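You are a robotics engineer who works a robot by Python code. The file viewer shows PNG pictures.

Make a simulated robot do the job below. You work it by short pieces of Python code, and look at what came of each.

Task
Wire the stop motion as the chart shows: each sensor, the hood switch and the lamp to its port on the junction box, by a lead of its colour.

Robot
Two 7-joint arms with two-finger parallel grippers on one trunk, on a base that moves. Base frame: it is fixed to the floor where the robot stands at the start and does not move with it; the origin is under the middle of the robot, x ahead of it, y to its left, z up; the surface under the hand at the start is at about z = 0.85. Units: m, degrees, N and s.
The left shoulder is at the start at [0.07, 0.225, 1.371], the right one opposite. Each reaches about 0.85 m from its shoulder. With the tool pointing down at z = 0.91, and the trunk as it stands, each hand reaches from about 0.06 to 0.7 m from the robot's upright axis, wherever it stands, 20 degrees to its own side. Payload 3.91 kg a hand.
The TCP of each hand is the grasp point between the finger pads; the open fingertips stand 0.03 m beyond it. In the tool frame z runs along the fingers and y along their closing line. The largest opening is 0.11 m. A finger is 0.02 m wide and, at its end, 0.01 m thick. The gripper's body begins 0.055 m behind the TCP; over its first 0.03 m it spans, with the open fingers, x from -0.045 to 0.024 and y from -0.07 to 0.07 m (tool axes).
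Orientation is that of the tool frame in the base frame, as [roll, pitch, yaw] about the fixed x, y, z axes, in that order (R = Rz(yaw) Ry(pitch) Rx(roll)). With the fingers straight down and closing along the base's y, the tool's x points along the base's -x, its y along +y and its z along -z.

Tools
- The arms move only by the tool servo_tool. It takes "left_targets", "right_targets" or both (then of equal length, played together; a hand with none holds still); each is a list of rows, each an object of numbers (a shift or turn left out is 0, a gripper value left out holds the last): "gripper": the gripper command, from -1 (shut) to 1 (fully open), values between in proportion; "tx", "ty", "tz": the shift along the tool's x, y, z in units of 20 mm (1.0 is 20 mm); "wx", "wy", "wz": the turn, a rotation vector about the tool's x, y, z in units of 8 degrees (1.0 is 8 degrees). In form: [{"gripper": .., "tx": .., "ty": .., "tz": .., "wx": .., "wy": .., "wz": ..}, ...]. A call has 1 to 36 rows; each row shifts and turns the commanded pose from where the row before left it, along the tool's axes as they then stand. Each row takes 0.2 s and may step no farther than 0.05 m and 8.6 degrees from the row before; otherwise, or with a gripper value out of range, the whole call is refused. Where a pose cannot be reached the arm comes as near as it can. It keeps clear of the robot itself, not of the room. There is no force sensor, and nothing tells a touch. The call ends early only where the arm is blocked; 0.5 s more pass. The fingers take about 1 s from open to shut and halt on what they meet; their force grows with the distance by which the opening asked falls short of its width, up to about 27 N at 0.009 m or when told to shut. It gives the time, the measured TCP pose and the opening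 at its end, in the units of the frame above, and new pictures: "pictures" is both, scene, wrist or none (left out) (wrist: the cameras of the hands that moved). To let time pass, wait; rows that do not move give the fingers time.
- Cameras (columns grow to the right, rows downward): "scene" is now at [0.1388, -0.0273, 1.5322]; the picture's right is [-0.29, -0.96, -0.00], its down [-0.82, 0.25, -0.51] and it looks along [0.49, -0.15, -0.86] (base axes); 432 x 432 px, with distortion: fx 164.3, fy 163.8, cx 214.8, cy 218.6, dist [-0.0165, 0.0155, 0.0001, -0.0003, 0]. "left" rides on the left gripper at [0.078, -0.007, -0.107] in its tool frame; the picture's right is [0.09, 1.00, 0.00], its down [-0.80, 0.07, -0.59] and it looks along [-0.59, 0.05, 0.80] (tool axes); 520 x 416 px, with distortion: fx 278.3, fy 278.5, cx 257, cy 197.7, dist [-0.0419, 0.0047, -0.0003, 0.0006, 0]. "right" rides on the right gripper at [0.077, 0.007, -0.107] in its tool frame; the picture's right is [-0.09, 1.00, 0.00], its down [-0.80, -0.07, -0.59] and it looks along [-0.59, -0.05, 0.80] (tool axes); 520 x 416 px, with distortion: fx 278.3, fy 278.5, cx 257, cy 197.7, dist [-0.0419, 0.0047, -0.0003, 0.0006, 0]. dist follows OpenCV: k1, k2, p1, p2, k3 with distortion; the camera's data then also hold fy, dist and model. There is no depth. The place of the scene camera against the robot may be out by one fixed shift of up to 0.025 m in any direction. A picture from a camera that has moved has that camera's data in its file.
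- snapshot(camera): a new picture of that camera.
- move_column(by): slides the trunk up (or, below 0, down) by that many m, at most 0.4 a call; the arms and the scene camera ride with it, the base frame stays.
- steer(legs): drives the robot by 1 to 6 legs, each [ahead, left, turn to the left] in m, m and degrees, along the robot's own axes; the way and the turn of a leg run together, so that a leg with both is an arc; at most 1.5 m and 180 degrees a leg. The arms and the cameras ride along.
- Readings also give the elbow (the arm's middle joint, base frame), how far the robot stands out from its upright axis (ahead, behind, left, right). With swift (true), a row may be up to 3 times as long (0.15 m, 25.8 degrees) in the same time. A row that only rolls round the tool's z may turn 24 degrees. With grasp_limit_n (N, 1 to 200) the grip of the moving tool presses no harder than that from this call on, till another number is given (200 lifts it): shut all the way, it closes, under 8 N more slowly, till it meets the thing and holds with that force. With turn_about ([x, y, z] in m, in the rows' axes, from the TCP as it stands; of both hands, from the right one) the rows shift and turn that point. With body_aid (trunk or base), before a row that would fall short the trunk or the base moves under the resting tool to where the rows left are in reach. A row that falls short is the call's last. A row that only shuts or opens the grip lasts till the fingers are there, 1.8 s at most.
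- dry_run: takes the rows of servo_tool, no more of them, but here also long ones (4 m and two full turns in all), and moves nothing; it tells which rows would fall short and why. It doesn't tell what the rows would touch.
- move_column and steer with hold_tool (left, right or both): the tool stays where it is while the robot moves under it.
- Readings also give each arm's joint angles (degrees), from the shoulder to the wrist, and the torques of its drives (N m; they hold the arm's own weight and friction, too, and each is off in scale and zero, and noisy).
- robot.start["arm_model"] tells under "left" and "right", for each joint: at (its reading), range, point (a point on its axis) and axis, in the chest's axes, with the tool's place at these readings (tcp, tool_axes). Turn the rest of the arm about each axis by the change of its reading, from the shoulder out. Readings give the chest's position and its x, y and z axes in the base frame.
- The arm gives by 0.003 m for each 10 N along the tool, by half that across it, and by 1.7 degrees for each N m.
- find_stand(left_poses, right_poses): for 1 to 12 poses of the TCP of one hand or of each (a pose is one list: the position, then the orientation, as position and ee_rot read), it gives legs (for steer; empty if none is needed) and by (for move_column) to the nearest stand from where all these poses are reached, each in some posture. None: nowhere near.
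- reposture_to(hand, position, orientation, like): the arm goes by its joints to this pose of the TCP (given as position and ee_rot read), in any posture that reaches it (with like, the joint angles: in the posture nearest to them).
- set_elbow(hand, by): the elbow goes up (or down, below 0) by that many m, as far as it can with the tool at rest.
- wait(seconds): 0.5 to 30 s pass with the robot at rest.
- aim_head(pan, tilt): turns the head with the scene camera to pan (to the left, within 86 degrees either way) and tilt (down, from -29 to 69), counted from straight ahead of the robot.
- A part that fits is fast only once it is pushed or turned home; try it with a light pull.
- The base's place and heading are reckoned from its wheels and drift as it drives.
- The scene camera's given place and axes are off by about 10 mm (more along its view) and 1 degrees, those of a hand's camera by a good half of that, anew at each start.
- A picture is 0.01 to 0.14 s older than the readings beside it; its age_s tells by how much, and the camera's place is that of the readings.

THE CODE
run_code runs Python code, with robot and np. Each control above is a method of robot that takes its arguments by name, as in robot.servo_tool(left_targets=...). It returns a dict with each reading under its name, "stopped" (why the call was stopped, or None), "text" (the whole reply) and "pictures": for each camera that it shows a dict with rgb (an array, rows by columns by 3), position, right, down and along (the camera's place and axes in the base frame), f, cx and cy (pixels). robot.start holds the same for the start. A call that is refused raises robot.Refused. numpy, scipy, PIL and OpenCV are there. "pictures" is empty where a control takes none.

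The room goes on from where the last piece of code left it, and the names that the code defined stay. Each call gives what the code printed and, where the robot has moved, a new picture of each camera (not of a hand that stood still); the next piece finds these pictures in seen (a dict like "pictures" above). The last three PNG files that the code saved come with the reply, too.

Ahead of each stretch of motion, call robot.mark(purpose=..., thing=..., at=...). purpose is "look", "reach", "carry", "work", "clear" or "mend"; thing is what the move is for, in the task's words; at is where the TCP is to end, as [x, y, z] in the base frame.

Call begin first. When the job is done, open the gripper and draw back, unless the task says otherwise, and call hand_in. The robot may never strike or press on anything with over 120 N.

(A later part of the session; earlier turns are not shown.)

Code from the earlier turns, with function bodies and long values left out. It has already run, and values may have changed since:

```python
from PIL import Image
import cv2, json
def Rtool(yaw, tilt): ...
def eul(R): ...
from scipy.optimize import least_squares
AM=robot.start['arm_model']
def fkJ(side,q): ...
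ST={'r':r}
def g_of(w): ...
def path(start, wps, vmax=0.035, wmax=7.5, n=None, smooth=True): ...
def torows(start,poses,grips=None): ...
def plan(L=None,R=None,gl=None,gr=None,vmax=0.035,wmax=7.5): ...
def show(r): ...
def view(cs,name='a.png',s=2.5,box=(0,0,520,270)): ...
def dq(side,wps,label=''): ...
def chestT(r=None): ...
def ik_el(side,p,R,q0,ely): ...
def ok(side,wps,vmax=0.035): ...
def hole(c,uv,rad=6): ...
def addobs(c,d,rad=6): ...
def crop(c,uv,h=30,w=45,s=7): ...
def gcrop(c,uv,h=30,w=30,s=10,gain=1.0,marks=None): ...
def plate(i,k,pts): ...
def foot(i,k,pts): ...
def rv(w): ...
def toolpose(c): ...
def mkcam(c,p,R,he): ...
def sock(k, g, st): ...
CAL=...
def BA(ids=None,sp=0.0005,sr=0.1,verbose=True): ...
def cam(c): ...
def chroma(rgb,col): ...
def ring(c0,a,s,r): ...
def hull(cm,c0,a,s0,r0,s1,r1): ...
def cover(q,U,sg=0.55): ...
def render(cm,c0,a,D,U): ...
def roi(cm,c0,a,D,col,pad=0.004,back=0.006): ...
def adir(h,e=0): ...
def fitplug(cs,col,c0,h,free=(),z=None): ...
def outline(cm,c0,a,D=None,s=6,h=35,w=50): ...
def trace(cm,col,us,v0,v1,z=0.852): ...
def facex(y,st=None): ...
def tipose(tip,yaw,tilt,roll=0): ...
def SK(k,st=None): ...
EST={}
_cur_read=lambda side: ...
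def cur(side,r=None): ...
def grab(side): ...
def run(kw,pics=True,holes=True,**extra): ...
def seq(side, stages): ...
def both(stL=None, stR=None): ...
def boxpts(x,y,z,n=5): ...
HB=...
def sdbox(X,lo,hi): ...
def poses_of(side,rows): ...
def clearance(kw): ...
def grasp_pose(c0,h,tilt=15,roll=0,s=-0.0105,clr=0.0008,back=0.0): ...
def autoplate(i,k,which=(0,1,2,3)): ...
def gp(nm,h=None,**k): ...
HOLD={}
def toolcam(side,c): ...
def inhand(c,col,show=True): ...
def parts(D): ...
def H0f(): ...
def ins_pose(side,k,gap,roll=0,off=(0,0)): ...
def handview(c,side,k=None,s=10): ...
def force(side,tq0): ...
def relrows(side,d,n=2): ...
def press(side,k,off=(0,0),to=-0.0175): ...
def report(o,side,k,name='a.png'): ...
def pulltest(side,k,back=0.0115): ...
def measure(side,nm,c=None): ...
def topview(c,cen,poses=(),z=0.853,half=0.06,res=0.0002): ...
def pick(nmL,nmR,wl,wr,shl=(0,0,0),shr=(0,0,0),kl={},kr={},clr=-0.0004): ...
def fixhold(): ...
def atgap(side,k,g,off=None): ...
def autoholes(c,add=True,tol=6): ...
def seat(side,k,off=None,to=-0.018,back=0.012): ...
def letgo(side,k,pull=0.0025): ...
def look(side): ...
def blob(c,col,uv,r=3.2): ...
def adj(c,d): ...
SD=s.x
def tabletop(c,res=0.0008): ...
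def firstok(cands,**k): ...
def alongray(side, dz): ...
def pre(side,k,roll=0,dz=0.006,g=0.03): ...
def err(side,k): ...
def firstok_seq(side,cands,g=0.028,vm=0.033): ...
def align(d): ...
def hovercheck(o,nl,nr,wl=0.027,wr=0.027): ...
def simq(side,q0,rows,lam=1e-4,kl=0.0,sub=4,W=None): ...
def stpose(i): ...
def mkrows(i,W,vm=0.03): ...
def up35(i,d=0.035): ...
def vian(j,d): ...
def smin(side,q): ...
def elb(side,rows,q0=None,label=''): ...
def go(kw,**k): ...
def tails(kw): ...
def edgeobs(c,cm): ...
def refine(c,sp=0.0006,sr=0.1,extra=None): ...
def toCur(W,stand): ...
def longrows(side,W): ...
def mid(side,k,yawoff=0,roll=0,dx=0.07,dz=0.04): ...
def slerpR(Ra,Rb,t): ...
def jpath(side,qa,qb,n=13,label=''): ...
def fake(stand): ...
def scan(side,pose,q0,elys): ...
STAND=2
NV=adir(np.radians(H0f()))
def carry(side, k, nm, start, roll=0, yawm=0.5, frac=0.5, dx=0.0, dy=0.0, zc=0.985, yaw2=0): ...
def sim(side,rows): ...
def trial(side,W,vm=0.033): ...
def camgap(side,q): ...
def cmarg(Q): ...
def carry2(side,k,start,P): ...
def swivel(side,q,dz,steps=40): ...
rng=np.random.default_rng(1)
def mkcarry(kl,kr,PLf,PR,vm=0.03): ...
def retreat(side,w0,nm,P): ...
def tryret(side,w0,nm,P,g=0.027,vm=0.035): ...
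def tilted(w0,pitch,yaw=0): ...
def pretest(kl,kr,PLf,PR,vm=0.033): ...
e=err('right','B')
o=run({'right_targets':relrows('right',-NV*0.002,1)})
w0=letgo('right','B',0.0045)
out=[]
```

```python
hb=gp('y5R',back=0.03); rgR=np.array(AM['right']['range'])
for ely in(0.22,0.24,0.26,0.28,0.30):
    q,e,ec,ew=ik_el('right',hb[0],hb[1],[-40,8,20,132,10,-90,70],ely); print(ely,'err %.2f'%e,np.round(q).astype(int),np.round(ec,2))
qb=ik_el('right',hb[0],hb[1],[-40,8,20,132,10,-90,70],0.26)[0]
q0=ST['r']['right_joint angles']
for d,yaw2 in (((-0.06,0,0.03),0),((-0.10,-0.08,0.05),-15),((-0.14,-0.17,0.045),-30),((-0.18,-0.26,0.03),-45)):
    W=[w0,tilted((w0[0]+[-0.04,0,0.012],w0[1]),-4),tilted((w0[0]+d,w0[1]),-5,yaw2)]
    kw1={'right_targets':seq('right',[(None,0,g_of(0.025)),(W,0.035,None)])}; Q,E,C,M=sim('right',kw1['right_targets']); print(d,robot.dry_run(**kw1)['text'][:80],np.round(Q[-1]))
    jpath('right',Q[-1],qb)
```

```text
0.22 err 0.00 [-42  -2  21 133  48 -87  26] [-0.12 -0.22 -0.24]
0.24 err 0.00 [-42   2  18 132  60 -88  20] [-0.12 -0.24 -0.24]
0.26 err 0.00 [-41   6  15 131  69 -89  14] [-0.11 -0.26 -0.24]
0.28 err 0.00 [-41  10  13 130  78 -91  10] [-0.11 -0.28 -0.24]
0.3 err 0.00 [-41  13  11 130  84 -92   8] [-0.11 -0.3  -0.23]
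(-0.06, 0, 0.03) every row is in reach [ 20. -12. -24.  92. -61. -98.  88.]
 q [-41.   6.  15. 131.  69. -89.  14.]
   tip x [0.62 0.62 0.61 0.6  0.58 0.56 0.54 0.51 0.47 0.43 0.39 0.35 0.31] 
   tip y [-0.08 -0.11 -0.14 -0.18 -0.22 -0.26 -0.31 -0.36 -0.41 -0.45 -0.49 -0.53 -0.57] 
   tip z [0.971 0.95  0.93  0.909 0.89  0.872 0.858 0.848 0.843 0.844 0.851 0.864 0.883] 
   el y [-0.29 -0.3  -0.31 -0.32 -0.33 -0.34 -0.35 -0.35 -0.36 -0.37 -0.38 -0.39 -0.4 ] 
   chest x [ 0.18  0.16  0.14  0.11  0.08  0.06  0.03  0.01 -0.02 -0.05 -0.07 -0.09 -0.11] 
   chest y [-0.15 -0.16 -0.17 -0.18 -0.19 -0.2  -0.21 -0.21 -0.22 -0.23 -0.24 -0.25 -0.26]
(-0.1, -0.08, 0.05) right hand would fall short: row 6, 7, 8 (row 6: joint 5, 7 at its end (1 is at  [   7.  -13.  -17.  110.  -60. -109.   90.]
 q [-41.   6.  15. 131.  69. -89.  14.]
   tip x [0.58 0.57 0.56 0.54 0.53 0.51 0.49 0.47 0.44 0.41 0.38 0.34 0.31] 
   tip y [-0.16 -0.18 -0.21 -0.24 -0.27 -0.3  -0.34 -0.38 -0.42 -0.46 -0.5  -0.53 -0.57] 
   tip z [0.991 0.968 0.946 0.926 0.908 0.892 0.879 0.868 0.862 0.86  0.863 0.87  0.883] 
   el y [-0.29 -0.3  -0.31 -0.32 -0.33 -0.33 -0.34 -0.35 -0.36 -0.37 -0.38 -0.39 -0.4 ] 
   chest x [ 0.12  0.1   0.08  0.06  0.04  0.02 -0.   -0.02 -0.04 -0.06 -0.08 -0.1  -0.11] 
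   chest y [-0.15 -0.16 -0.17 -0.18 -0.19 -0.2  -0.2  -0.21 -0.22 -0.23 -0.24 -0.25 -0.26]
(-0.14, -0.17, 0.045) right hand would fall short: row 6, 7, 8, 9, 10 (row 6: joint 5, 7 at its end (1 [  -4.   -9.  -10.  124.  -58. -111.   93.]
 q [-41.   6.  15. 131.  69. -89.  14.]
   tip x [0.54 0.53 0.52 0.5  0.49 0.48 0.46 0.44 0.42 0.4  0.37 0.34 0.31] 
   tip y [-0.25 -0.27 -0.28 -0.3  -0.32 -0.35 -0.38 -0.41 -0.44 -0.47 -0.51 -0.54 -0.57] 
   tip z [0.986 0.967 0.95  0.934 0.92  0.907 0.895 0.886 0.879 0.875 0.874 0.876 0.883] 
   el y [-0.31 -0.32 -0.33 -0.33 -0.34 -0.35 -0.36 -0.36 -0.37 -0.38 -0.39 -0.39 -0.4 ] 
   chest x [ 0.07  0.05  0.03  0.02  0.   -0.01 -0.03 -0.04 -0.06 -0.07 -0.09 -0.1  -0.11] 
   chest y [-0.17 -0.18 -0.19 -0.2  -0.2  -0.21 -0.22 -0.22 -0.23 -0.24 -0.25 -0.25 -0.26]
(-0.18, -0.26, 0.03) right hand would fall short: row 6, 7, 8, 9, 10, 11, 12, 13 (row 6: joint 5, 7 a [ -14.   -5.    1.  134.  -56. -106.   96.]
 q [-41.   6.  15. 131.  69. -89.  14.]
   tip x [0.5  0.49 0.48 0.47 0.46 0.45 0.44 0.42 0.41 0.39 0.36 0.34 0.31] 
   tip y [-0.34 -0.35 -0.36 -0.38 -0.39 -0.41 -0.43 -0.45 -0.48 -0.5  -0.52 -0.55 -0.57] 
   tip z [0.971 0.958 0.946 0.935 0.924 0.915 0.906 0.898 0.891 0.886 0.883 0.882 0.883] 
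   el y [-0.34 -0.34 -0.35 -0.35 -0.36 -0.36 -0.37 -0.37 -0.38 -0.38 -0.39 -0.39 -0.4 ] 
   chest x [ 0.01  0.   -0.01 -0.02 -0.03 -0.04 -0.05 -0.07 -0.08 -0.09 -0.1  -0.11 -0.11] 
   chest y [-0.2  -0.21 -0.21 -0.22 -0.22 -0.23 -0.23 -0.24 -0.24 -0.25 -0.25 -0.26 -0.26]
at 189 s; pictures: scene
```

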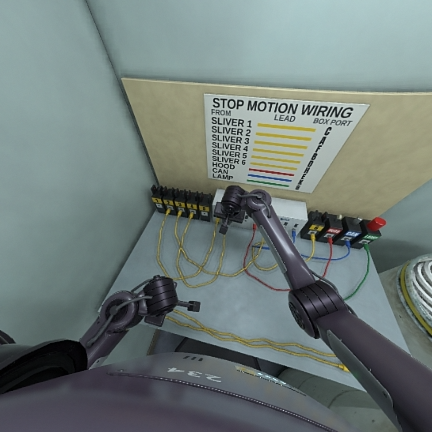

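```python
qb=ik_el('right',hb[0],hb[1],[-40,8,20,132,10,-90,70],0.25)[0]
Wf=retreat('right',w0,'y5R',dict(pf=-5,pm=-6,ym=0.5,rm=4,zc=0.985,dx=0.01))
for ex in (0.0,0.15):
    m=(Wf[2][0]+(Wf[3][0]-Wf[2][0])*ex*np.array([1,1,0.2]),slerpR(Wf[2][1],Wf[3][1],ex))
    kw1={'right_targets':seq('right',[(None,0,g_of(0.025)),(Wf[:2]+[m],0.036,None)])}; Q,E,C,M=sim('right',kw1['right_targets']); print(ex,len(Q),robot.dry_run(**kw1)['text'][:120],np.round(Q[-1]))
    jpath('right',Q[-1],qb)
g5=gp('y5R',clr=0); qg=ik_el('right',g5[0],g5[1],qb,0.25)[0]; print(np.round(qg))
for k in 'DC':
  for P in (dict(roll=6,pm=-7,rm=0,ym=0.6,yaw2=5,pf=-8,dx=0.02),dict(roll=0,pm=-7,rm=-5,ym=0.6,yaw2=0,pf=-5,dx=0.02)):
    W=carry2('right',k,g5,P); rows=torows(g5,path(g5,W,0.03)); o_=simq('right',qg,rows,sub=1); Q=np.array([q for q,e in o_]);E=np.array([e for q,e in o_])
    print(k,P,'cam %.1f'%cmarg(Q).min(),np.round(np.minimum(Q-rgR[:,0],rgR[:,1]-Q).min(0)).astype(int),np.round(Q[-1]).astype(int),'\n     el y',np.round(E[:,1],2),'\n     q5',np.round(Q[:,4]).astype(int),'\n     q6',np.round(Q[:,5]).astype(int),'\n     q7',np.round(Q[:,6]).astype(int))
```

```text
0.0 13 every row is in reach [-20.  -3.   1. 136. -54. -98.  98.]
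 q [-41.   4.  16. 131.  65. -89.  17.]
   tip x [0.49 0.48 0.48 0.47 0.46 0.45 0.44 0.42 0.4  0.38 0.36 0.33 0.31] 
   tip y [-0.32 -0.34 -0.35 -0.37 -0.39 -0.41 -0.43 -0.46 -0.48 -0.51 -0.53 -0.55 -0.57] 
   tip z [0.958 0.949 0.939 0.93  0.921 0.912 0.904 0.897 0.892 0.887 0.884 0.882 0.883] 
   el y [-0.35 -0.35 -0.35 -0.36 -0.36 -0.37 -0.37 -0.37 -0.38 -0.38 -0.38 -0.39 -0.39] 
   chest x [-0.02 -0.03 -0.04 -0.04 -0.05 -0.06 -0.07 -0.08 -0.09 -0.09 -0.1  -0.11 -0.12] 
   chest y [-0.21 -0.21 -0.22 -0.22 -0.22 -0.23 -0.23 -0.23 -0.24 -0.24 -0.24 -0.25 -0.25]
0.15 14 every row is in reach [-26.  -5.   7. 140. -52. -98.  97.]
 q [-41.   4.  16. 131.  65. -89.  17.]
   tip x [0.46 0.46 0.45 0.45 0.44 0.43 0.42 0.41 0.39 0.37 0.35 0.33 0.31] 
   tip y [-0.36 -0.37 -0.38 -0.4  -0.42 -0.44 -0.45 -0.47 -0.49 -0.51 -0.53 -0.55 -0.57] 
   tip z [0.956 0.948 0.939 0.931 0.923 0.915 0.908 0.901 0.895 0.89  0.887 0.884 0.883] 
   el y [-0.34 -0.34 -0.35 -0.35 -0.36 -0.36 -0.36 -0.37 -0.37 -0.38 -0.38 -0.39 -0.39] 
   chest x [-0.04 -0.05 -0.06 -0.06 -0.07 -0.08 -0.08 -0.09 -0.09 -0.1  -0.11 -0.11 -0.12] 
   chest y [-0.2  -0.2  -0.21 -0.21 -0.22 -0.22 -0.22 -0.23 -0.23 -0.24 -0.24 -0.25 -0.25]
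[-30.  -3.  20. 123.  84. -83. -12.]
D {'roll': 6, 'pm': -7, 'rm': 0, 'ym': 0.6, 'yaw2': 5, 'pf': -8, 'dx': 0.02} cam 5.1 [ 23  15 109   5   0  18 141] [ 18  -8 -27  85  28 -88   2] 
     el y [-0.41 -0.48 -0.49 -0.51 -0.52 -0.53 -0.54 -0.55 -0.55 -0.54 -0.53 -0.52 -0.5  -0.48 -0.46 -0.44 -0.41 -0.39 -0.36 -0.34 -0.32 -0.31] 
     q5 [84 84 82 79 76 73 69 65 61 58 54 50 47 44 42 39 36 33 30 30 29 28] 
     q6 [-90 -97 -95 -93 -91 -90 -89 -88 -88 -88 -87 -89 -90 -90 -91 -91 -91 -90 -89 -90 -90 -88] 
     q7 [ 2 17 20 22 25 27 30 31 31 29 26 25 23 21 17 14 10  7  3  3  3  2]
D {'roll': 0, 'pm': -7, 'rm': -5, 'ym': 0.6, 'yaw2': 0, 'pf': -5, 'dx': 0.02} cam 5.5 [ 23  19 103   5   0  16 114] [ 21  -4 -32  84  14 -91  20] 
     el y [-0.41 -0.48 -0.51 -0.53 -0.56 -0.58 -0.59 -0.59 -0.59 -0.59 -0.58 -0.56 -0.53 -0.51 -0.49 -0.46 -0.43 -0.41 -0.38 -0.36 -0.34 -0.33] 
     q5 [84 84 81 77 72 67 60 53 47 40 35 32 29 27 25 23 21 19 17 15 14 14] 
     q6 [-90 -97 -96 -94 -94 -94 -94 -95 -96 -97 -97 -98 -99 -99 -99 -99 -98 -97 -96 -95 -92 -91] 
     q7 [ 2 17 24 31 38 45 51 55 57 58 57 54 51 47 43 39 34 30 26 23 20 20]
C {'roll': 6, 'pm': -7, 'rm': 0, 'ym': 0.6, 'yaw2': 5, 'pf': -8, 'dx': 0.02} cam 5.5 [ 23  13 104   4   0  18 132] [ 20 -10 -30  81  22 -87  12] 
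     el y [-0.41 -0.48 -0.5  -0.51 -0.53 -0.54 -0.55 -0.56 -0.56 -0.56 -0.55 -0.54 -0.52 -0.5  -0.48 -0.45 -0.43 -0.4  -0.38 -0.35 -0.33 -0.31 -0.3 ] 
     q5 [84 84 82 79 76 72 68 63 59 54 50 46 43 40 37 35 32 30 27 24 24 23 22] 
     q6 [-90 -97 -95 -93 -91 -90 -90 -89 -89 -89 -89 -89 -90 -91 -92 -92 -91 -91 -90 -89 -89 -89 -87] 
     q7 [ 2 17 21 24 28 32 36 39 40 40 39 37 36 34 31 27 24 20 17 14 13 12 12]
C {'roll': 0, 'pm': -7, 'rm': -5, 'ym': 0.6, 'yaw2': 0, 'pf': -5, 'dx': 0.02} cam 5.5 [ 22  17  99   5   0  14 107] [ 24  -6 -35  79   9 -90  28] 
     el y [-0.41 -0.48 -0.51 -0.53 -0.56 -0.58 -0.59 -0.6  -0.59 -0.59 -0.58 -0.56 -0.54 -0.52 -0.49 -0.47 -0.44 -0.41 -0.39 -0.36 -0.34 -0.32 -0.32] 
     q5 [84 84 81 77 72 66 59 52 44 38 32 28 25 23 21 19 18 16 14 12 11  9  9] 
     q6 [ -90  -97  -96  -94  -94  -94  -95  -96  -97  -98  -99  -99 -100 -101 -101 -100 -100  -99  -98  -96  -94  -92  -90] 
     q7 [ 2 18 24 32 40 48 55 60 64 65 65 63 60 57 53 49 45 42 38 34 31 28 28]
at 189 s; pictures: scene
```

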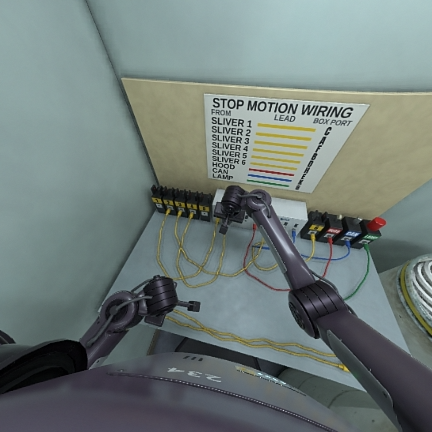

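```python
for tilt in (15,12):
  hb=gp('y5R',back=0.03,tilt=tilt); g5=gp('y5R',clr=0,tilt=tilt)
  for ely in (0.21,0.23,0.25):
    qb=ik_el('right',hb[0],hb[1],[-40,8,20,132,10,-90,70],ely)[0]
    rows=torows(hb,path(hb,[g5],0.008)); o_=simq('right',qb,rows,sub=1); qg=o_[-1][0]
    print(tilt,ely,np.round(qb).astype(int),'-> grasp',np.round(qg).astype(int),np.round(fkJ('right',qg)[3][3],3))
    P=dict(roll=3,pm=-7,rm=-3,ym=0.6,yaw2=0,pf=-6,dx=0.02)
    W=carry2('right','D',g5,P); rows=torows(g5,path(g5,W,0.03)); o_=simq('right',qg,rows,sub=1); Q=np.array([q for q,e in o_]);E=np.array([e for q,e in o_])
    print('      carry cam %.1f'%cmarg(Q).min(),np.round(np.minimum(Q-rgR[:,0],rgR[:,1]-Q).min(0)).astype(int),np.round(Q[-1]).astype(int),np.round(E[:,1],2)[::2])
```

```text
15 0.21 [-42  -4  23 133  42 -87  30] -> grasp [-37 -10  26 128  40 -82  25] [-0.097 -0.179 -0.248]
      carry cam 30.2 [ 20  17 112   3  40  20 111] [ 19  -5 -26  86  -1 -90  29] [-0.34 -0.41 -0.47 -0.52 -0.55 -0.54 -0.51 -0.47 -0.42 -0.37 -0.33]
15 0.23 [-42   0  19 132  54 -88  23] -> grasp [-35  -9  24 127  52 -82  15] [-0.09  -0.185 -0.253]
      carry cam 20.6 [ 20  18 110   4  27  20 115] [ 19  -5 -27  85   6 -90  23] [-0.36 -0.43 -0.49 -0.54 -0.56 -0.55 -0.52 -0.47 -0.42 -0.37 -0.33]
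15 0.25 [-41   4  16 131  65 -89  17] -> grasp [-34  -8  23 126  62 -82   6] [-0.083 -0.191 -0.258]
      carry cam 12.7 [ 22  18 107   4  16  20 119] [ 19  -5 -28  85  11 -90  19] [-0.37 -0.46 -0.51 -0.56 -0.57 -0.56 -0.52 -0.48 -0.43 -0.38 -0.33]
12 0.21 [-38  -4  24 132  50 -91  19] -> grasp [-33 -11  28 126  49 -85  12] [-0.077 -0.176 -0.259]
      carry cam 15.0 [ 22  17 111   4  32  20 119] [ 19  -5 -27  85   5 -90  24] [-0.34 -0.4  -0.45 -0.51 -0.54 -0.54 -0.51 -0.47 -0.42 -0.37 -0.33]
12 0.23 [-39   0  21 131  60 -92  14] -> grasp [-32  -9  26 125  59 -86   5] [-0.075 -0.187 -0.262]
      carry cam 8.9 [ 23  18 109   4  22  20 122] [ 19  -5 -28  85  10 -90  20] [-0.36 -0.42 -0.47 -0.52 -0.55 -0.55 -0.51 -0.47 -0.42 -0.38 -0.33]
12 0.25 [-39   4  19 130  69 -93  10] -> grasp [-31  -6  25 124  68 -86  -2] [-0.071 -0.198 -0.265]
      carry cam 5.2 [ 24  18 107   5  13  18 125] [ 19  -5 -29  85  14 -90  16] [-0.37 -0.45 -0.49 -0.54 -0.56 -0.55 -0.52 -0.48 -0.43 -0.38 -0.33]
at 189 s; pictures: none, as the robot has not moved
```

```python
for roll in (0,3,-3,5,-5):
    hb=gp('y5R',back=0.03,roll=roll); g5=gp('y5R',clr=0,roll=roll)
    qs=[]
    for q5 in (0,30,60):
        def f(q):
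            cp,cR=chestT(); a,B,J,pt=fkJ('right',q)
            return np.r_[(cR@a+cp-g5[0])*100,cv2.Rodrigues(cR@B@g5[1].T)[0][:,0]*20,(q[4]-q5)*0.01]
        q=least_squares(f,[-38,0,20,130,q5,-85,70-q5]).x; qs.append((np.round(q).astype(int),np.round(fkJ('right',q)[3][3],2)))
    print(roll,*qs,sep='\n    ')
    W=retreat('right',w0,'y5R',dict(pf=-5,pm=-6,ym=0.5,rm=4,zc=0.975,k=dict(roll=roll)))+[g5]
    kw={'right_targets':seq('right',[(None,0,g_of(0.025)),(W,0.035,None)])}; Q,E,C,M=sim('right',kw['right_targets']); print('   ',len(Q),robot.dry_run(**kw)['text'][:220],np.round(C[-7:,1],2))
```

```text
0
    (array([-38, -14,  36, 129,   0, -81,  56]), array([-0.1 , -0.16, -0.24]))
    (array([-38, -11,  28, 128,  30, -82,  33]), array([-0.1 , -0.17, -0.24]))
    (array([-34,  -8,  23, 126,  60, -82,   8]), array([-0.08, -0.19, -0.26]))
    23 right hand would fall short: row 17 (row 17: the arm would meet the robot's body; short by 0.022 m and 4.0 degrees; another posture of the arm reaches the last pose; with body_aid the robot looks for a place from which t [-0.18 -0.16 -0.14 -0.13 -0.13 -0.15 -0.16]
3
    (array([-36, -20,  39, 130,   0, -78,  50]), array([-0.09, -0.13, -0.24]))
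    (array([-33, -20,  34, 129,  30, -78,  24]), array([-0.08, -0.13, -0.25]))
    (array([-26, -20,  33, 127,  60, -77,  -7]), array([-0.04, -0.13, -0.26]))
    23 right hand would fall short: row 17, 19, 23 (row 17: the arm would meet the robot's body; short by 0.01 m and 2.0 degrees; another posture of the arm reaches the last pose; with body_aid the robot looks for a place from  [-0.19 -0.16 -0.14 -0.13 -0.13 -0.13 -0.14]
-3
    (array([-39,  -9,  33, 128,   0, -85,  60]), array([-0.11, -0.19, -0.24]))
    (array([-40,  -4,  25, 127,  30, -86,  39]), array([-0.11, -0.21, -0.24]))
    (array([-38,   2,  18, 125,  60, -87,  18]), array([-0.1 , -0.24, -0.25]))
    22 right hand would fall short: row 6, 7, 8, 9, 10, 11, 12, 13, 14, 15, 16, 18 (row 6: joint 5, 7 at its end (1 is at the shoulder); short by 0.012 m and 2.0 degrees; another posture of the arm reaches the last pose; with b [-0.18 -0.17 -0.15 -0.14 -0.14 -0.16 -0.18]
5
    (array([-33, -25,  43, 130,   0, -76,  45]), array([-0.07, -0.11, -0.24]))
    (array([-28, -26,  39, 130,  30, -75,  16]), array([-0.05, -0.1 , -0.25]))
    (array([-14, -30,  44, 127,  60, -72, -21]), array([ 0.01, -0.09, -0.26]))
    23 right hand would fall short: row 18, 19, 20, 21 (row 18: the arm would meet the robot's body; short by 0.031 m and 5.0 degrees; another posture of the arm reaches the last pose; with body_aid the robot looks for a place  [-0.2  -0.17 -0.13 -0.12 -0.12 -0.12 -0.12]
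-5
    (array([-39,  -6,  32, 127,   0, -88,  62]), array([-0.11, -0.2 , -0.24]))
    (array([-41,   0,  23, 127,  30, -88,  43]), array([-0.12, -0.23, -0.24]))
    (array([-40,   8,  15, 124,  60, -90,  23]), array([-0.11, -0.27, -0.24]))
    22 right hand would fall short: row 6, 7, 8, 9, 10, 11, 12, 13, 14, 15, 16, 18 (row 6: joint 5, 7 at its end (1 is at the shoulder); short by 0.012 m and 2.0 degrees; another posture of the arm reaches the last pose; with b [-0.18 -0.17 -0.16 -0.15 -0.15 -0.17 -0.18]
at 189 s; pictures: scene
```

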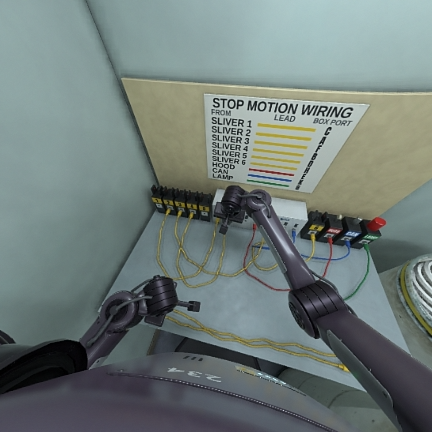

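```python
hb=gp('y5R',back=0.03); qb=ik_el('right',hb[0],hb[1],[-40,8,20,132,10,-90,70],0.22)[0]
kw1={'right_targets':seq('right',[(None,0,g_of(0.026)),(Wf[:3],0.036,None)])}; Q,E,C,M=sim('right',kw1['right_targets'])
clearance(kw1); t=robot.dry_run(**kw1)['text']; print(t)
if 'every' in t:
    robot.mark(purpose='reach',thing='next yellow lead (right plug), after letting go of the plug in port B',at=[float(v) for v in hb[0]])
    run(kw1,pics=False)
    qa=np.array(ST['r']['right_joint angles']); jpath('right',qa,qb)
    cp,cR=chestT(); zmin=min((cR@(fkJ('right',q)[0]+0.03*fkJ('right',q)[1][:,2])+cp)[2] for q in np.linspace(qa,qb,25))
    if zmin>0.876:
        r=robot.reposture_to(hand='right',position=[float(v) for v in hb[0]],orientation=[float(v) for v in eul(hb[1])],like=[float(v) for v in qb]); ST['r']=r; EST.clear(); show(r)
        oo={'left':grab('left'),'right':grab('right')}; hovercheck(oo,'y5L','y5R',0.022,0.026); view(list(oo.values()))
```

```text
clear right {('body', 'box'): (np.float64(0.0141), 0), ('body', 'fork'): (np.float64(0.0166), 0)}
  hands 0.109
every row is in reach
t 192.3 stopped None
  left [0.3297, 0.0672, 0.9108] [-179.8, 14.8, -92.2] w 0.0223 q [-40.2, 18.9, -9.7, 137.6, -36.7, -100.8, 143.6] el [0.0149, 0.1787, 1.0964]
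  right [0.5913, -0.1405, 0.9762] [172.2, 19.6, 166.7] w 0.0263 q [65.9, 18.3, -80.1, 96.0, -83.8, -41.8, 172.8] el [0.4525, -0.4413, 1.2102]
 q [-42.  -2.  21. 133.  48. -87.  26.]
   tip x [0.6  0.58 0.58 0.59 0.62 0.65 0.67 0.67 0.65 0.59 0.51 0.41 0.3 ] 
   tip y [-0.14 -0.06 -0.    0.02  0.   -0.04 -0.11 -0.19 -0.28 -0.37 -0.45 -0.52 -0.57] 
   tip z [0.949 0.966 1.001 1.04  1.069 1.08  1.067 1.033 0.987 0.939 0.901 0.881 0.882] 
   el y [-0.44 -0.43 -0.42 -0.42 -0.41 -0.4  -0.4  -0.39 -0.39 -0.38 -0.37 -0.37 -0.36] 
   chest x [ 0.33  0.32  0.29  0.26  0.23  0.19  0.15  0.1   0.06  0.01 -0.04 -0.08 -0.12] 
   chest y [-0.3  -0.29 -0.28 -0.28 -0.27 -0.26 -0.26 -0.25 -0.24 -0.24 -0.23 -0.23 -0.22]
t 197.3 stopped None
  left [0.3292, 0.0671, 0.9109] [-179.8, 14.8, -92.2] w 0.0223 q [-40.0, 18.6, -9.6, 137.5, -36.6, -101.0, 143.2] el [0.0163, 0.1767, 1.0927]
  right [0.3064, -0.5593, 0.9123] [179.8, 15.1, 89.0] w 0.0263 q [-42.7, -0.5, 19.4, 133.1, 48.3, -87.3, 28.3] el [-0.0045, -0.3701, 1.0901]
y5L [0.3335 0.0922 0.857 ] 83.4 rms 0.06 moved [ 0.5 -0.1 -0. ] -0.0
y5R [ 0.3049 -0.5811  0.857 ] -92.9 rms 0.072 moved [-0.9  3.6  0. ] -1.9
at 197 s; pictures: scene, right, b.png, a.png
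```

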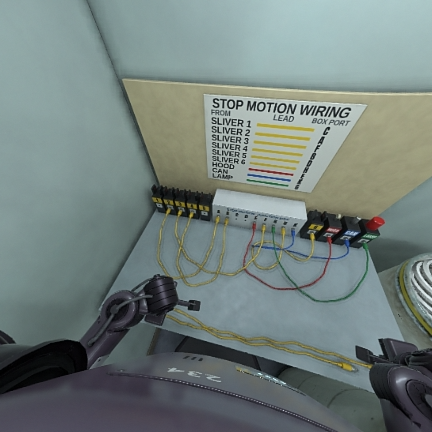

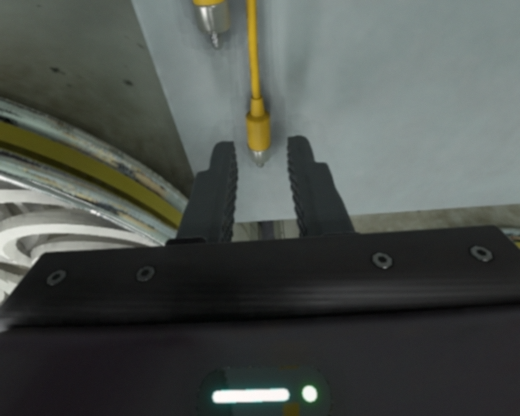

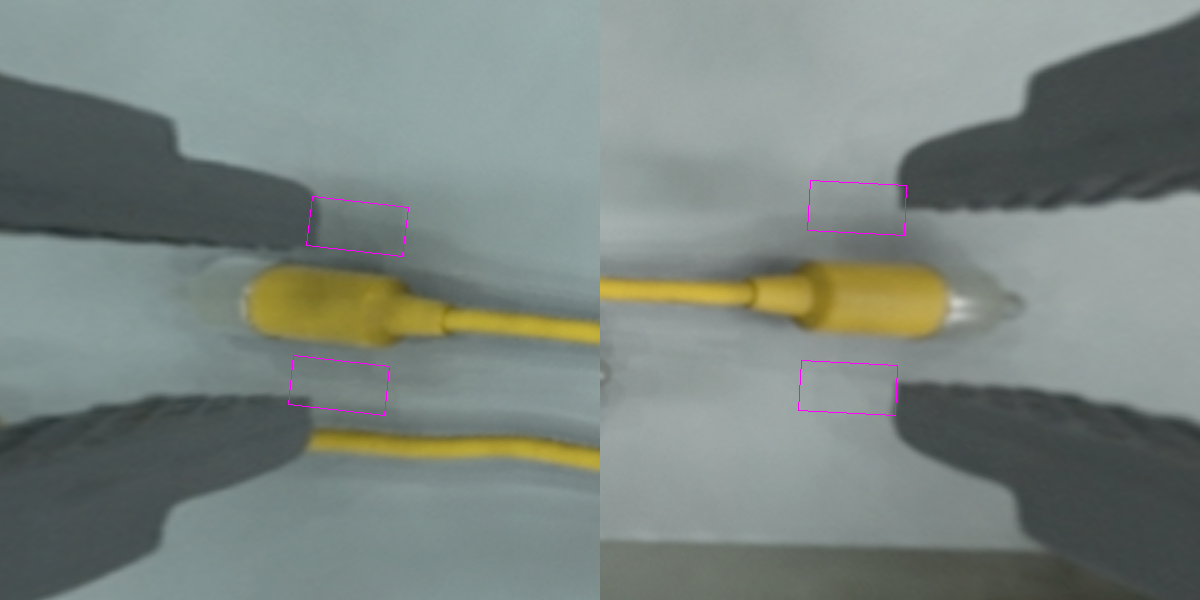

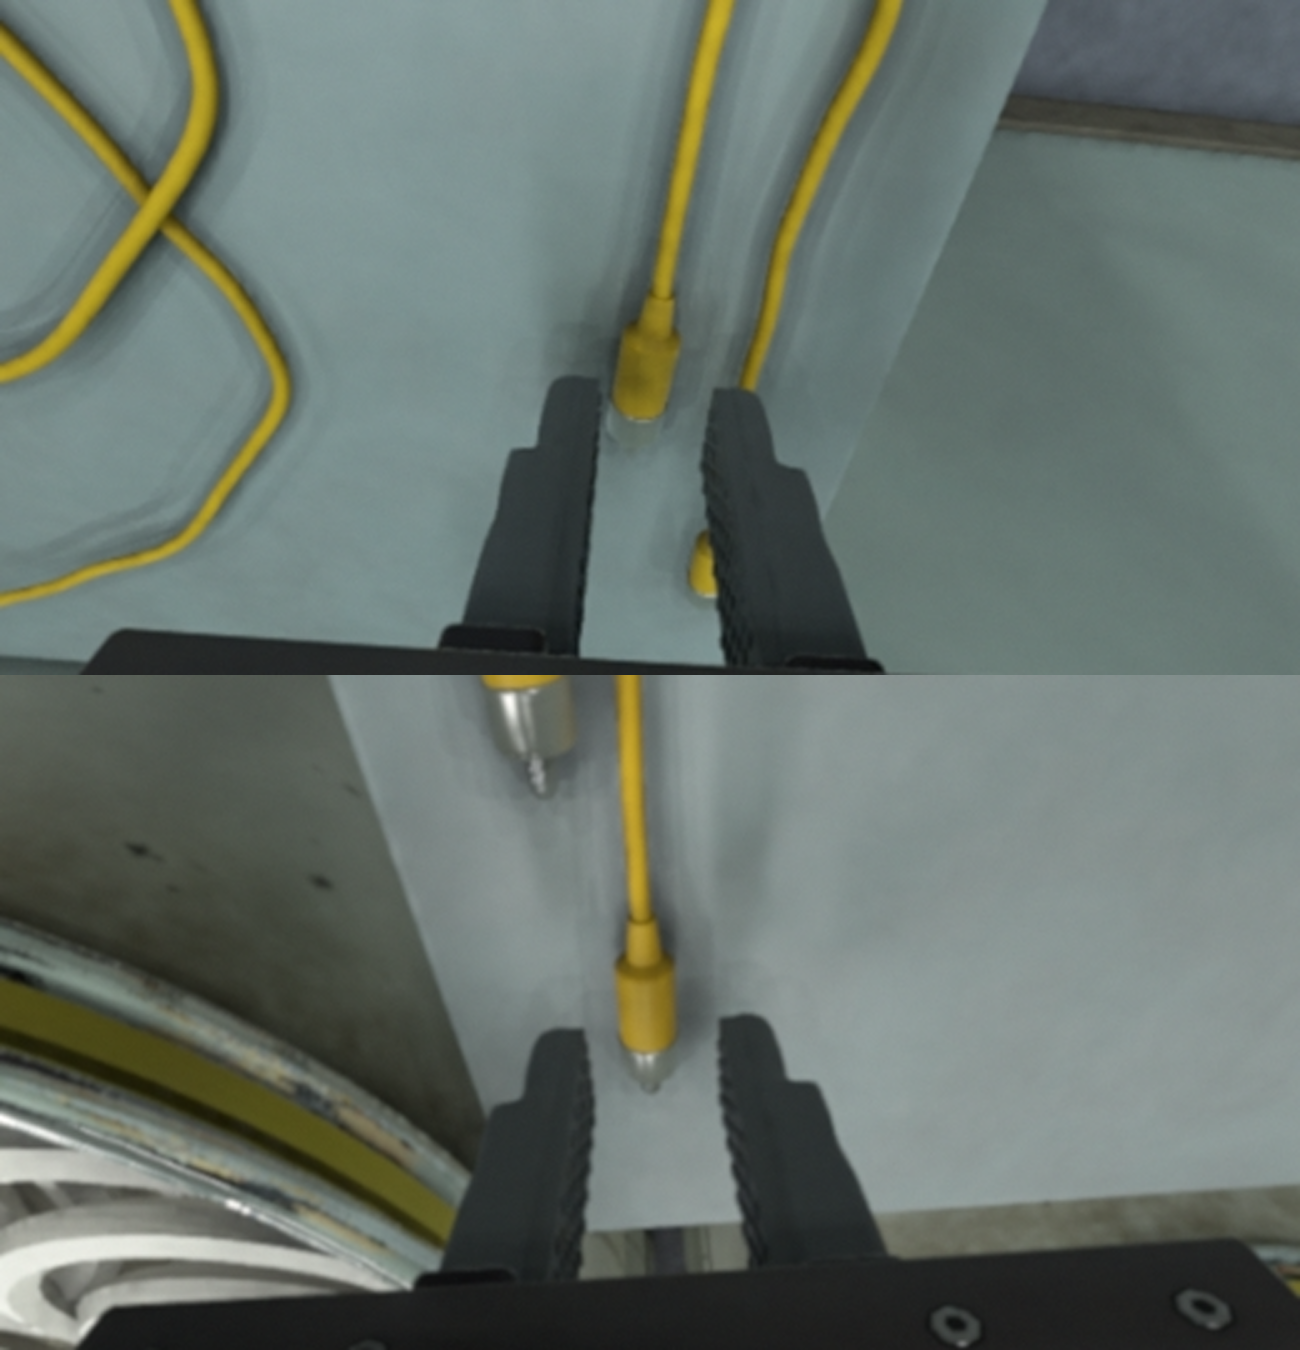

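```python
cp,cR=chestT(); st=CAL['st'][STAND]; Rz=rv([0,0,st[2]]); o0=np.array([st[0],st[1],0]); best={}
for j,q in enumerate(np.linspace(qa,qb,41)):
    a,B,J,pt=fkJ('right',q); p=cR@a+cp;R=cR@B
    parts_=dict(HB); parts_['cam']=np.array([[0.077+dx,0.007+dy,-0.107+dz] for dx in(-.02,.02) for dy in(-.02,.02) for dz in(-.02,.02)]); parts_['wrist']=np.array([[dx,dy,-0.2] for dx in(-.05,.05) for dy in(-.05,.05)])
    for nm,Bp in parts_.items():
        X=((p+Bp@R.T)-o0)@Rz
        for k,v in {'box':sdbox(X,(0,-0.19,0),(0.1,0.19,0.98)),'fork':sdbox(X,(0.0015,-0.455,0),(0.1,0.47,1.002)),'board':0.08-X[:,0],'table':X[:,2]-0.85,'plugs':sdbox(X,(-0.06,-0.45,0.9),(0,0.45,0.917))}.items():
            if v.min()<best.get((nm,k),(0.06,0))[0]: best[(nm,k)]=(round(float(v.min()),3),j)
print(best)
sc=robot.snapshot(camera='scene')['pictures']['scene']
ims=[robot.snapshot(camera='scene')['pictures']['scene']['rgb'].astype(float) for _ in range(6)]
sc2=dict(sc); sc2['rgb']=np.mean(ims,0).astype(np.uint8)
Image.fromarray(tabletop(adj(sc2,SD))).save('a.png')
Image.fromarray(cv2.resize(sc2['rgb'][170:385,130:400],None,fx=5,fy=5,interpolation=cv2.INTER_CUBIC)).save('b.png')
```

```text
{}
at 197 s; pictures: a.png, b.png
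```

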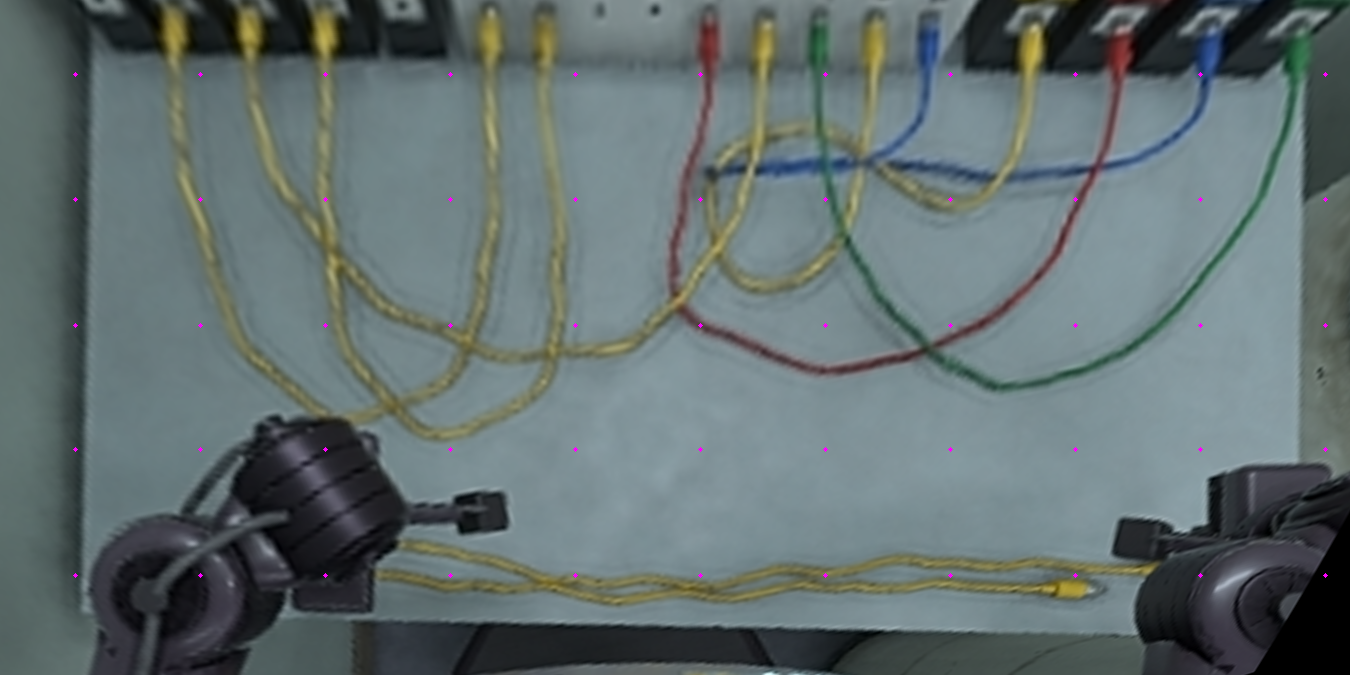

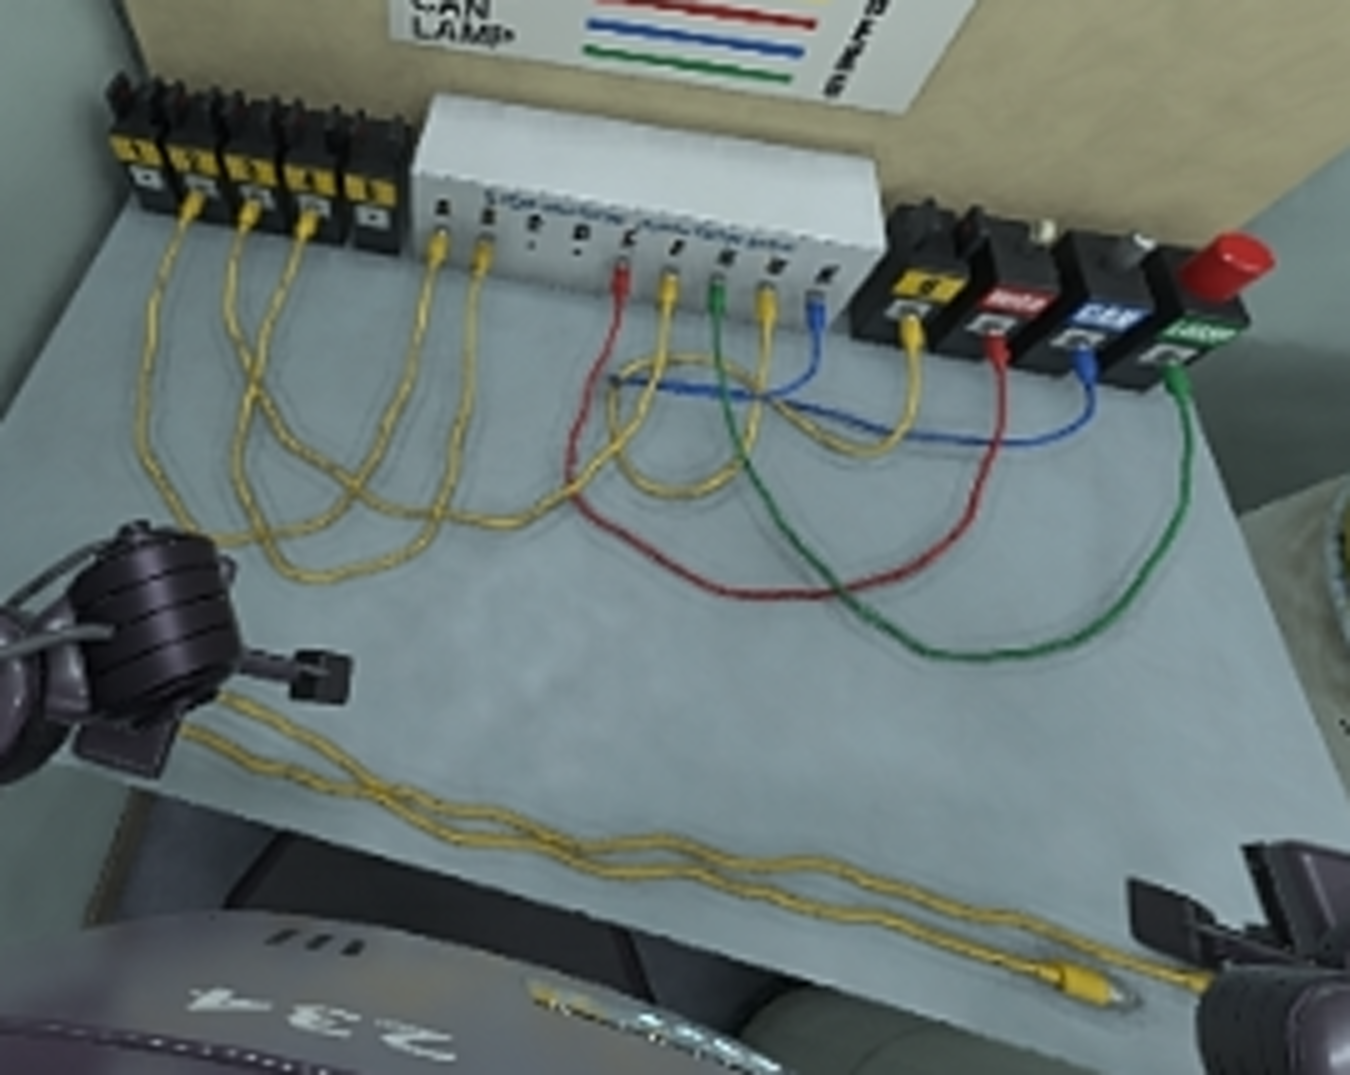

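```python
gL,gR=gp('y5L',clr=0),gp('y5R',clr=0)
def PT(tip,yaw,pitch=0,roll=0,tilt=15):
    R=rv([np.radians(roll),np.radians(pitch),0])@Rtool(yaw,tilt); return (np.array(tip,float)-0.03*R[:,2],R)
def showsim(side,rows,q0=None):
    o_=simq(side,ST['r'][side+'_joint angles'] if q0 is None else q0,rows,sub=1); Q=np.array([q for q,e in o_]);E=np.array([e for q,e in o_])
    for j in (3,4,5,6): print('     q%d'%(j+1),np.round(Q[:,j]).astype(int))
    print('     el y',np.round(E[:,1],2),'cam %.1f'%cmarg(Q).min()); return Q
tR=gR[0]+0.03*gR[1][:,2]; print(tR)
for p1,p2,p3,r3 in ((0,0,-6,0),(-6,-10,-12,4),(-4,-8,-12,8)):
    W1=[gR,PT(tR+[0.02,0.005,0.035],-91,p1),PT((0.43,-0.55,0.93),-80,p2),PT((0.53,-0.51,0.95),-62,p3,r3)]
    a=pre('right','D',6); W3=[PT((0.60,-0.34,0.955),-30,p3+2,r3+2),PT((0.635,-0.17,0.945),0,-8,6)]+a+[ins_pose('right','D',-0.018,6)]
    kw=plan(R=W1+W3,vmax=0.033); print(p1,p2,p3,r3,len(kw['right_targets']),robot.dry_run(**kw)['text'][:160]); showsim('right',kw['right_targets'])
```

```text
[ 0.3054 -0.5718  0.8528]
0 0 -6 0 23 every row is in reach
     q4 [130 130 132 131 130 128 127 125 123 122 122 121 119 117 115 113 111 109 106 101  90  82  78]
     q5 [48 49 49 47 45 43 41 39 37 35 33 31 28 26 24 22 21 19 17 15 13 12 12]
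     q6 [ -85  -87  -93  -97 -101 -105 -104 -102 -101 -101 -101 -101 -101 -101 -100  -98  -96  -93  -91  -89  -90  -87  -86]
     q7 [26 30 35 39 41 42 40 37 34 33 33 33 32 30 29 27 25 23 21 18 16 15 14]
     el y [-0.35 -0.38 -0.42 -0.45 -0.47 -0.49 -0.49 -0.48 -0.47 -0.47 -0.47 -0.47 -0.46 -0.45 -0.44 -0.42 -0.41 -0.39 -0.38 -0.36 -0.33 -0.31 -0.31] cam 12.8
-6 -10 -12 4 23 right hand would fall short: row 22 (row 22: the arm would meet the robot's body; short by 0.008 m and 0.0 degrees; another posture of the arm reaches the last 
     q4 [130 131 134 134 134 132 131 128 125 125 125 124 122 120 118 116 113 110 107 101  90  82  78]
     q5 [48 47 47 47 46 44 42 39 37 35 34 32 30 28 26 24 22 20 18 16 15 13 13]
     q6 [-85 -82 -84 -87 -89 -92 -93 -94 -94 -94 -94 -93 -93 -93 -93 -92 -91 -90 -90 -89 -90 -87 -86]
     q7 [26 22 22 26 30 32 29 26 23 23 24 24 24 24 23 23 22 21 19 17 15 14 13]
     el y [-0.35 -0.33 -0.33 -0.37 -0.4  -0.42 -0.42 -0.42 -0.41 -0.42 -0.42 -0.43 -0.43 -0.42 -0.42 -0.41 -0.4  -0.39 -0.38 -0.36 -0.33 -0.31 -0.31] cam 11.7
-4 -8 -12 8 24 every row is in reach
     q4 [130 130 134 134 133 132 130 128 125 124 124 124 123 121 119 118 115 113 110 106 100  89  82  78]
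     q5 [48 48 48 47 46 44 43 41 39 37 35 34 32 31 29 27 26 24 23 21 19 18 16 16]
     q6 [-85 -84 -86 -89 -92 -94 -95 -96 -96 -96 -95 -94 -94 -93 -93 -92 -91 -91 -90 -89 -89 -90 -87 -86]
     q7 [26 25 26 30 33 34 30 24 18 16 16 17 17 16 16 16 17 17 17 16 14 13 11 11]
     el y [-0.35 -0.34 -0.36 -0.39 -0.42 -0.44 -0.43 -0.41 -0.4  -0.39 -0.39 -0.39 -0.39 -0.39 -0.39 -0.39 -0.39 -0.39 -0.38 -0.37 -0.35 -0.33 -0.31 -0.31] cam 6.6
at 197 s; pictures: scene
```

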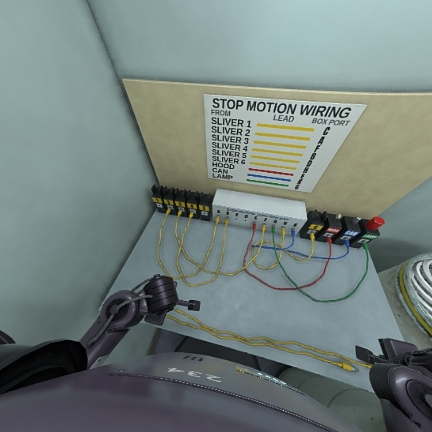

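```python
def jit(W,s=1.0): return [(p+rng.normal(0,0.002*s,3),rv(rng.normal(0,np.radians(0.6*s),3))@R) for p,R in W]
def robust(L=None,R=None,n=8,vm=0.032):
    bad=[]
    for i in range(n):
        kw=plan(L=jit(L) if L else None,R=jit(R) if R else None,vmax=vm*rng.uniform(0.93,1.07)); t=robot.dry_run(**kw)['text']
        if 'every' not in t: bad.append(t[:100])
    print('   jittered: %d of %d fail'%(len(bad),n),bad[:2]); return not bad
for p1,p2,p3,r3,roll,pf in ((0,0,-6,0,6,-8),(0,0,-4,0,8,-12),(-10,-18,-24,4,8,-16),(2,2,0,0,0,-2)):
    W1=[gR,PT(tR+[0.02,0.005,0.035],-91,p1),PT((0.43,-0.55,0.93),-80,p2),PT((0.53,-0.51,0.95),-62,p3,r3)]
    a=pre('right','D',roll); W3=[PT((0.60,-0.34,0.955),-30,(p3+pf)/2,(r3+roll)/2),PT((0.635,-0.17,0.945),0,pf,roll)]+a+[ins_pose('right','D',-0.018,roll)]
    kw=plan(R=W1+W3,vmax=0.033); print(p1,p2,p3,r3,roll,pf,robot.dry_run(**kw)['text'][:100]); Q,E,C,M=sim('right',kw['right_targets']); print('   q6',np.round(Q[:,5]).astype(int),np.round(M.min(0)).astype(int),'cam %.1f'%cmarg(Q).min()); robust(R=W1+W3)
```

```text
0 0 -6 0 6 -8 every row is in reach
   q6 [ -85  -87  -93  -97 -101 -105 -104 -102 -101 -100 -100  -99  -98  -98  -97  -95  -94  -92  -90  -89  -90  -87  -86] [ 25  14 116  12  35  10 130] cam 12.7
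   jittered: 1 of 8 fail ["right hand would fall short: row 23 (row 23: the arm would meet the robot's body; short by 0.008 m a"]
0 0 -4 0 8 -12 every row is in reach
   q6 [ -85  -87  -93  -97 -101 -104 -105 -104 -103 -102 -101 -100  -99  -97  -96  -94  -91  -89  -87  -84  -86  -89  -87  -86] [ 25  13 115  12  35  10 130] cam 12.4
   jittered: 3 of 8 fail ["right hand would fall short: row 24 (row 24: the arm would meet the robot's body; short by 0.009 m a", "right hand would fall short: row 24 (row 24: the arm would meet the robot's body; short by 0.031 m a"]
-10 -18 -24 4 8 -16 right hand would fall short: row 2, 3, 9, 22 (row 2: the arm would meet the robot's body; short by 0
   q6 [-85 -80 -80 -78 -79 -81 -79 -77 -75 -74 -72 -71 -70 -70 -69 -69 -68 -68 -68 -69 -77 -84 -83 -81] [ 26   1 119  11   4  30 124] cam 23.8
   jittered: 8 of 8 fail ["right hand would fall short: row 2, 9, 10, 23 (row 2: the arm would meet the robot's body; short by ", "right hand would fall short: row 2, 3, 22 (row 2: the arm would meet the robot's body; short by 0.00"]
2 2 0 0 0 -2 every row is in reach
   q6 [ -85  -88  -95  -99 -103 -106 -108 -108 -108 -107 -107 -107 -106 -106 -105 -104 -103 -101 -100  -99  -96  -93  -90  -89] [ 25  17 112  13  34   7 129] cam 12.9
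   jittered: 0 of 8 fail []
at 197 s; pictures: scene
```

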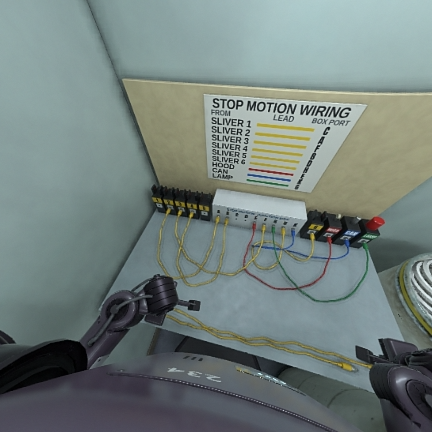

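```python
robot.mark(purpose='reach',thing='both plugs of the yellow lead for sensor 5 and port D',at=[float(v) for v in gL[0]])
o=pick('y5L','y5R',None,None,clr=0.0,shl=(0.0007,0,-0.0003)); print(HOLD); fixhold()
```

```text
left elbow y: max 0.201 end 0.201
  clear left {}
  clear right {}
  hands 0.353
DRY every row is in reach
t 199.9 stopped None
  left [0.3312, 0.0774, 0.8811] [179.9, 15.2, -96.6] w 0.0133 q [-38.6, 24.3, -10.9, 132.7, -38.3, -95.1, 145.3] el [0.0279, 0.2038, 1.0944]
  right [0.3061, -0.5642, 0.8828] [180.0, 15.0, 87.1] w 0.0132 q [-38.6, -6.1, 21.8, 127.7, 47.4, -82.7, 25.0] el [0.0141, -0.3422, 1.0814]
  pic left 112
  est left [0.3321 0.0774 0.8814] tip [0.3329 0.0852 0.8524]
  pic right 113
  est right [ 0.3055 -0.5641  0.8829] tip [ 0.3051 -0.5718  0.8539]
aim [0.3322 0.0752 0.8815] [ 0.3058 -0.564   0.8818]
left boundary in tool [-0.0093  0.0008  0.0278] axis [-0.9645  0.0246  0.263 ] dh 1.45 rms 0.113 free z 0.8592867909839178
right boundary in tool [-0.011  -0.0003  0.0297] axis [-0.9658 -0.0089  0.2591] dh -0.53 rms 0.116 free z 0.8602803731313534
{'left': (array([-0.0093,  0.0008,  0.0278]), array([-0.9645,  0.0246,  0.263 ])), 'right': (array([-0.011 , -0.0003,  0.0297]), array([-0.9658, -0.0089,  0.2591]))}
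at 200 s; pictures: scene, right, left, a.png, b.png
```

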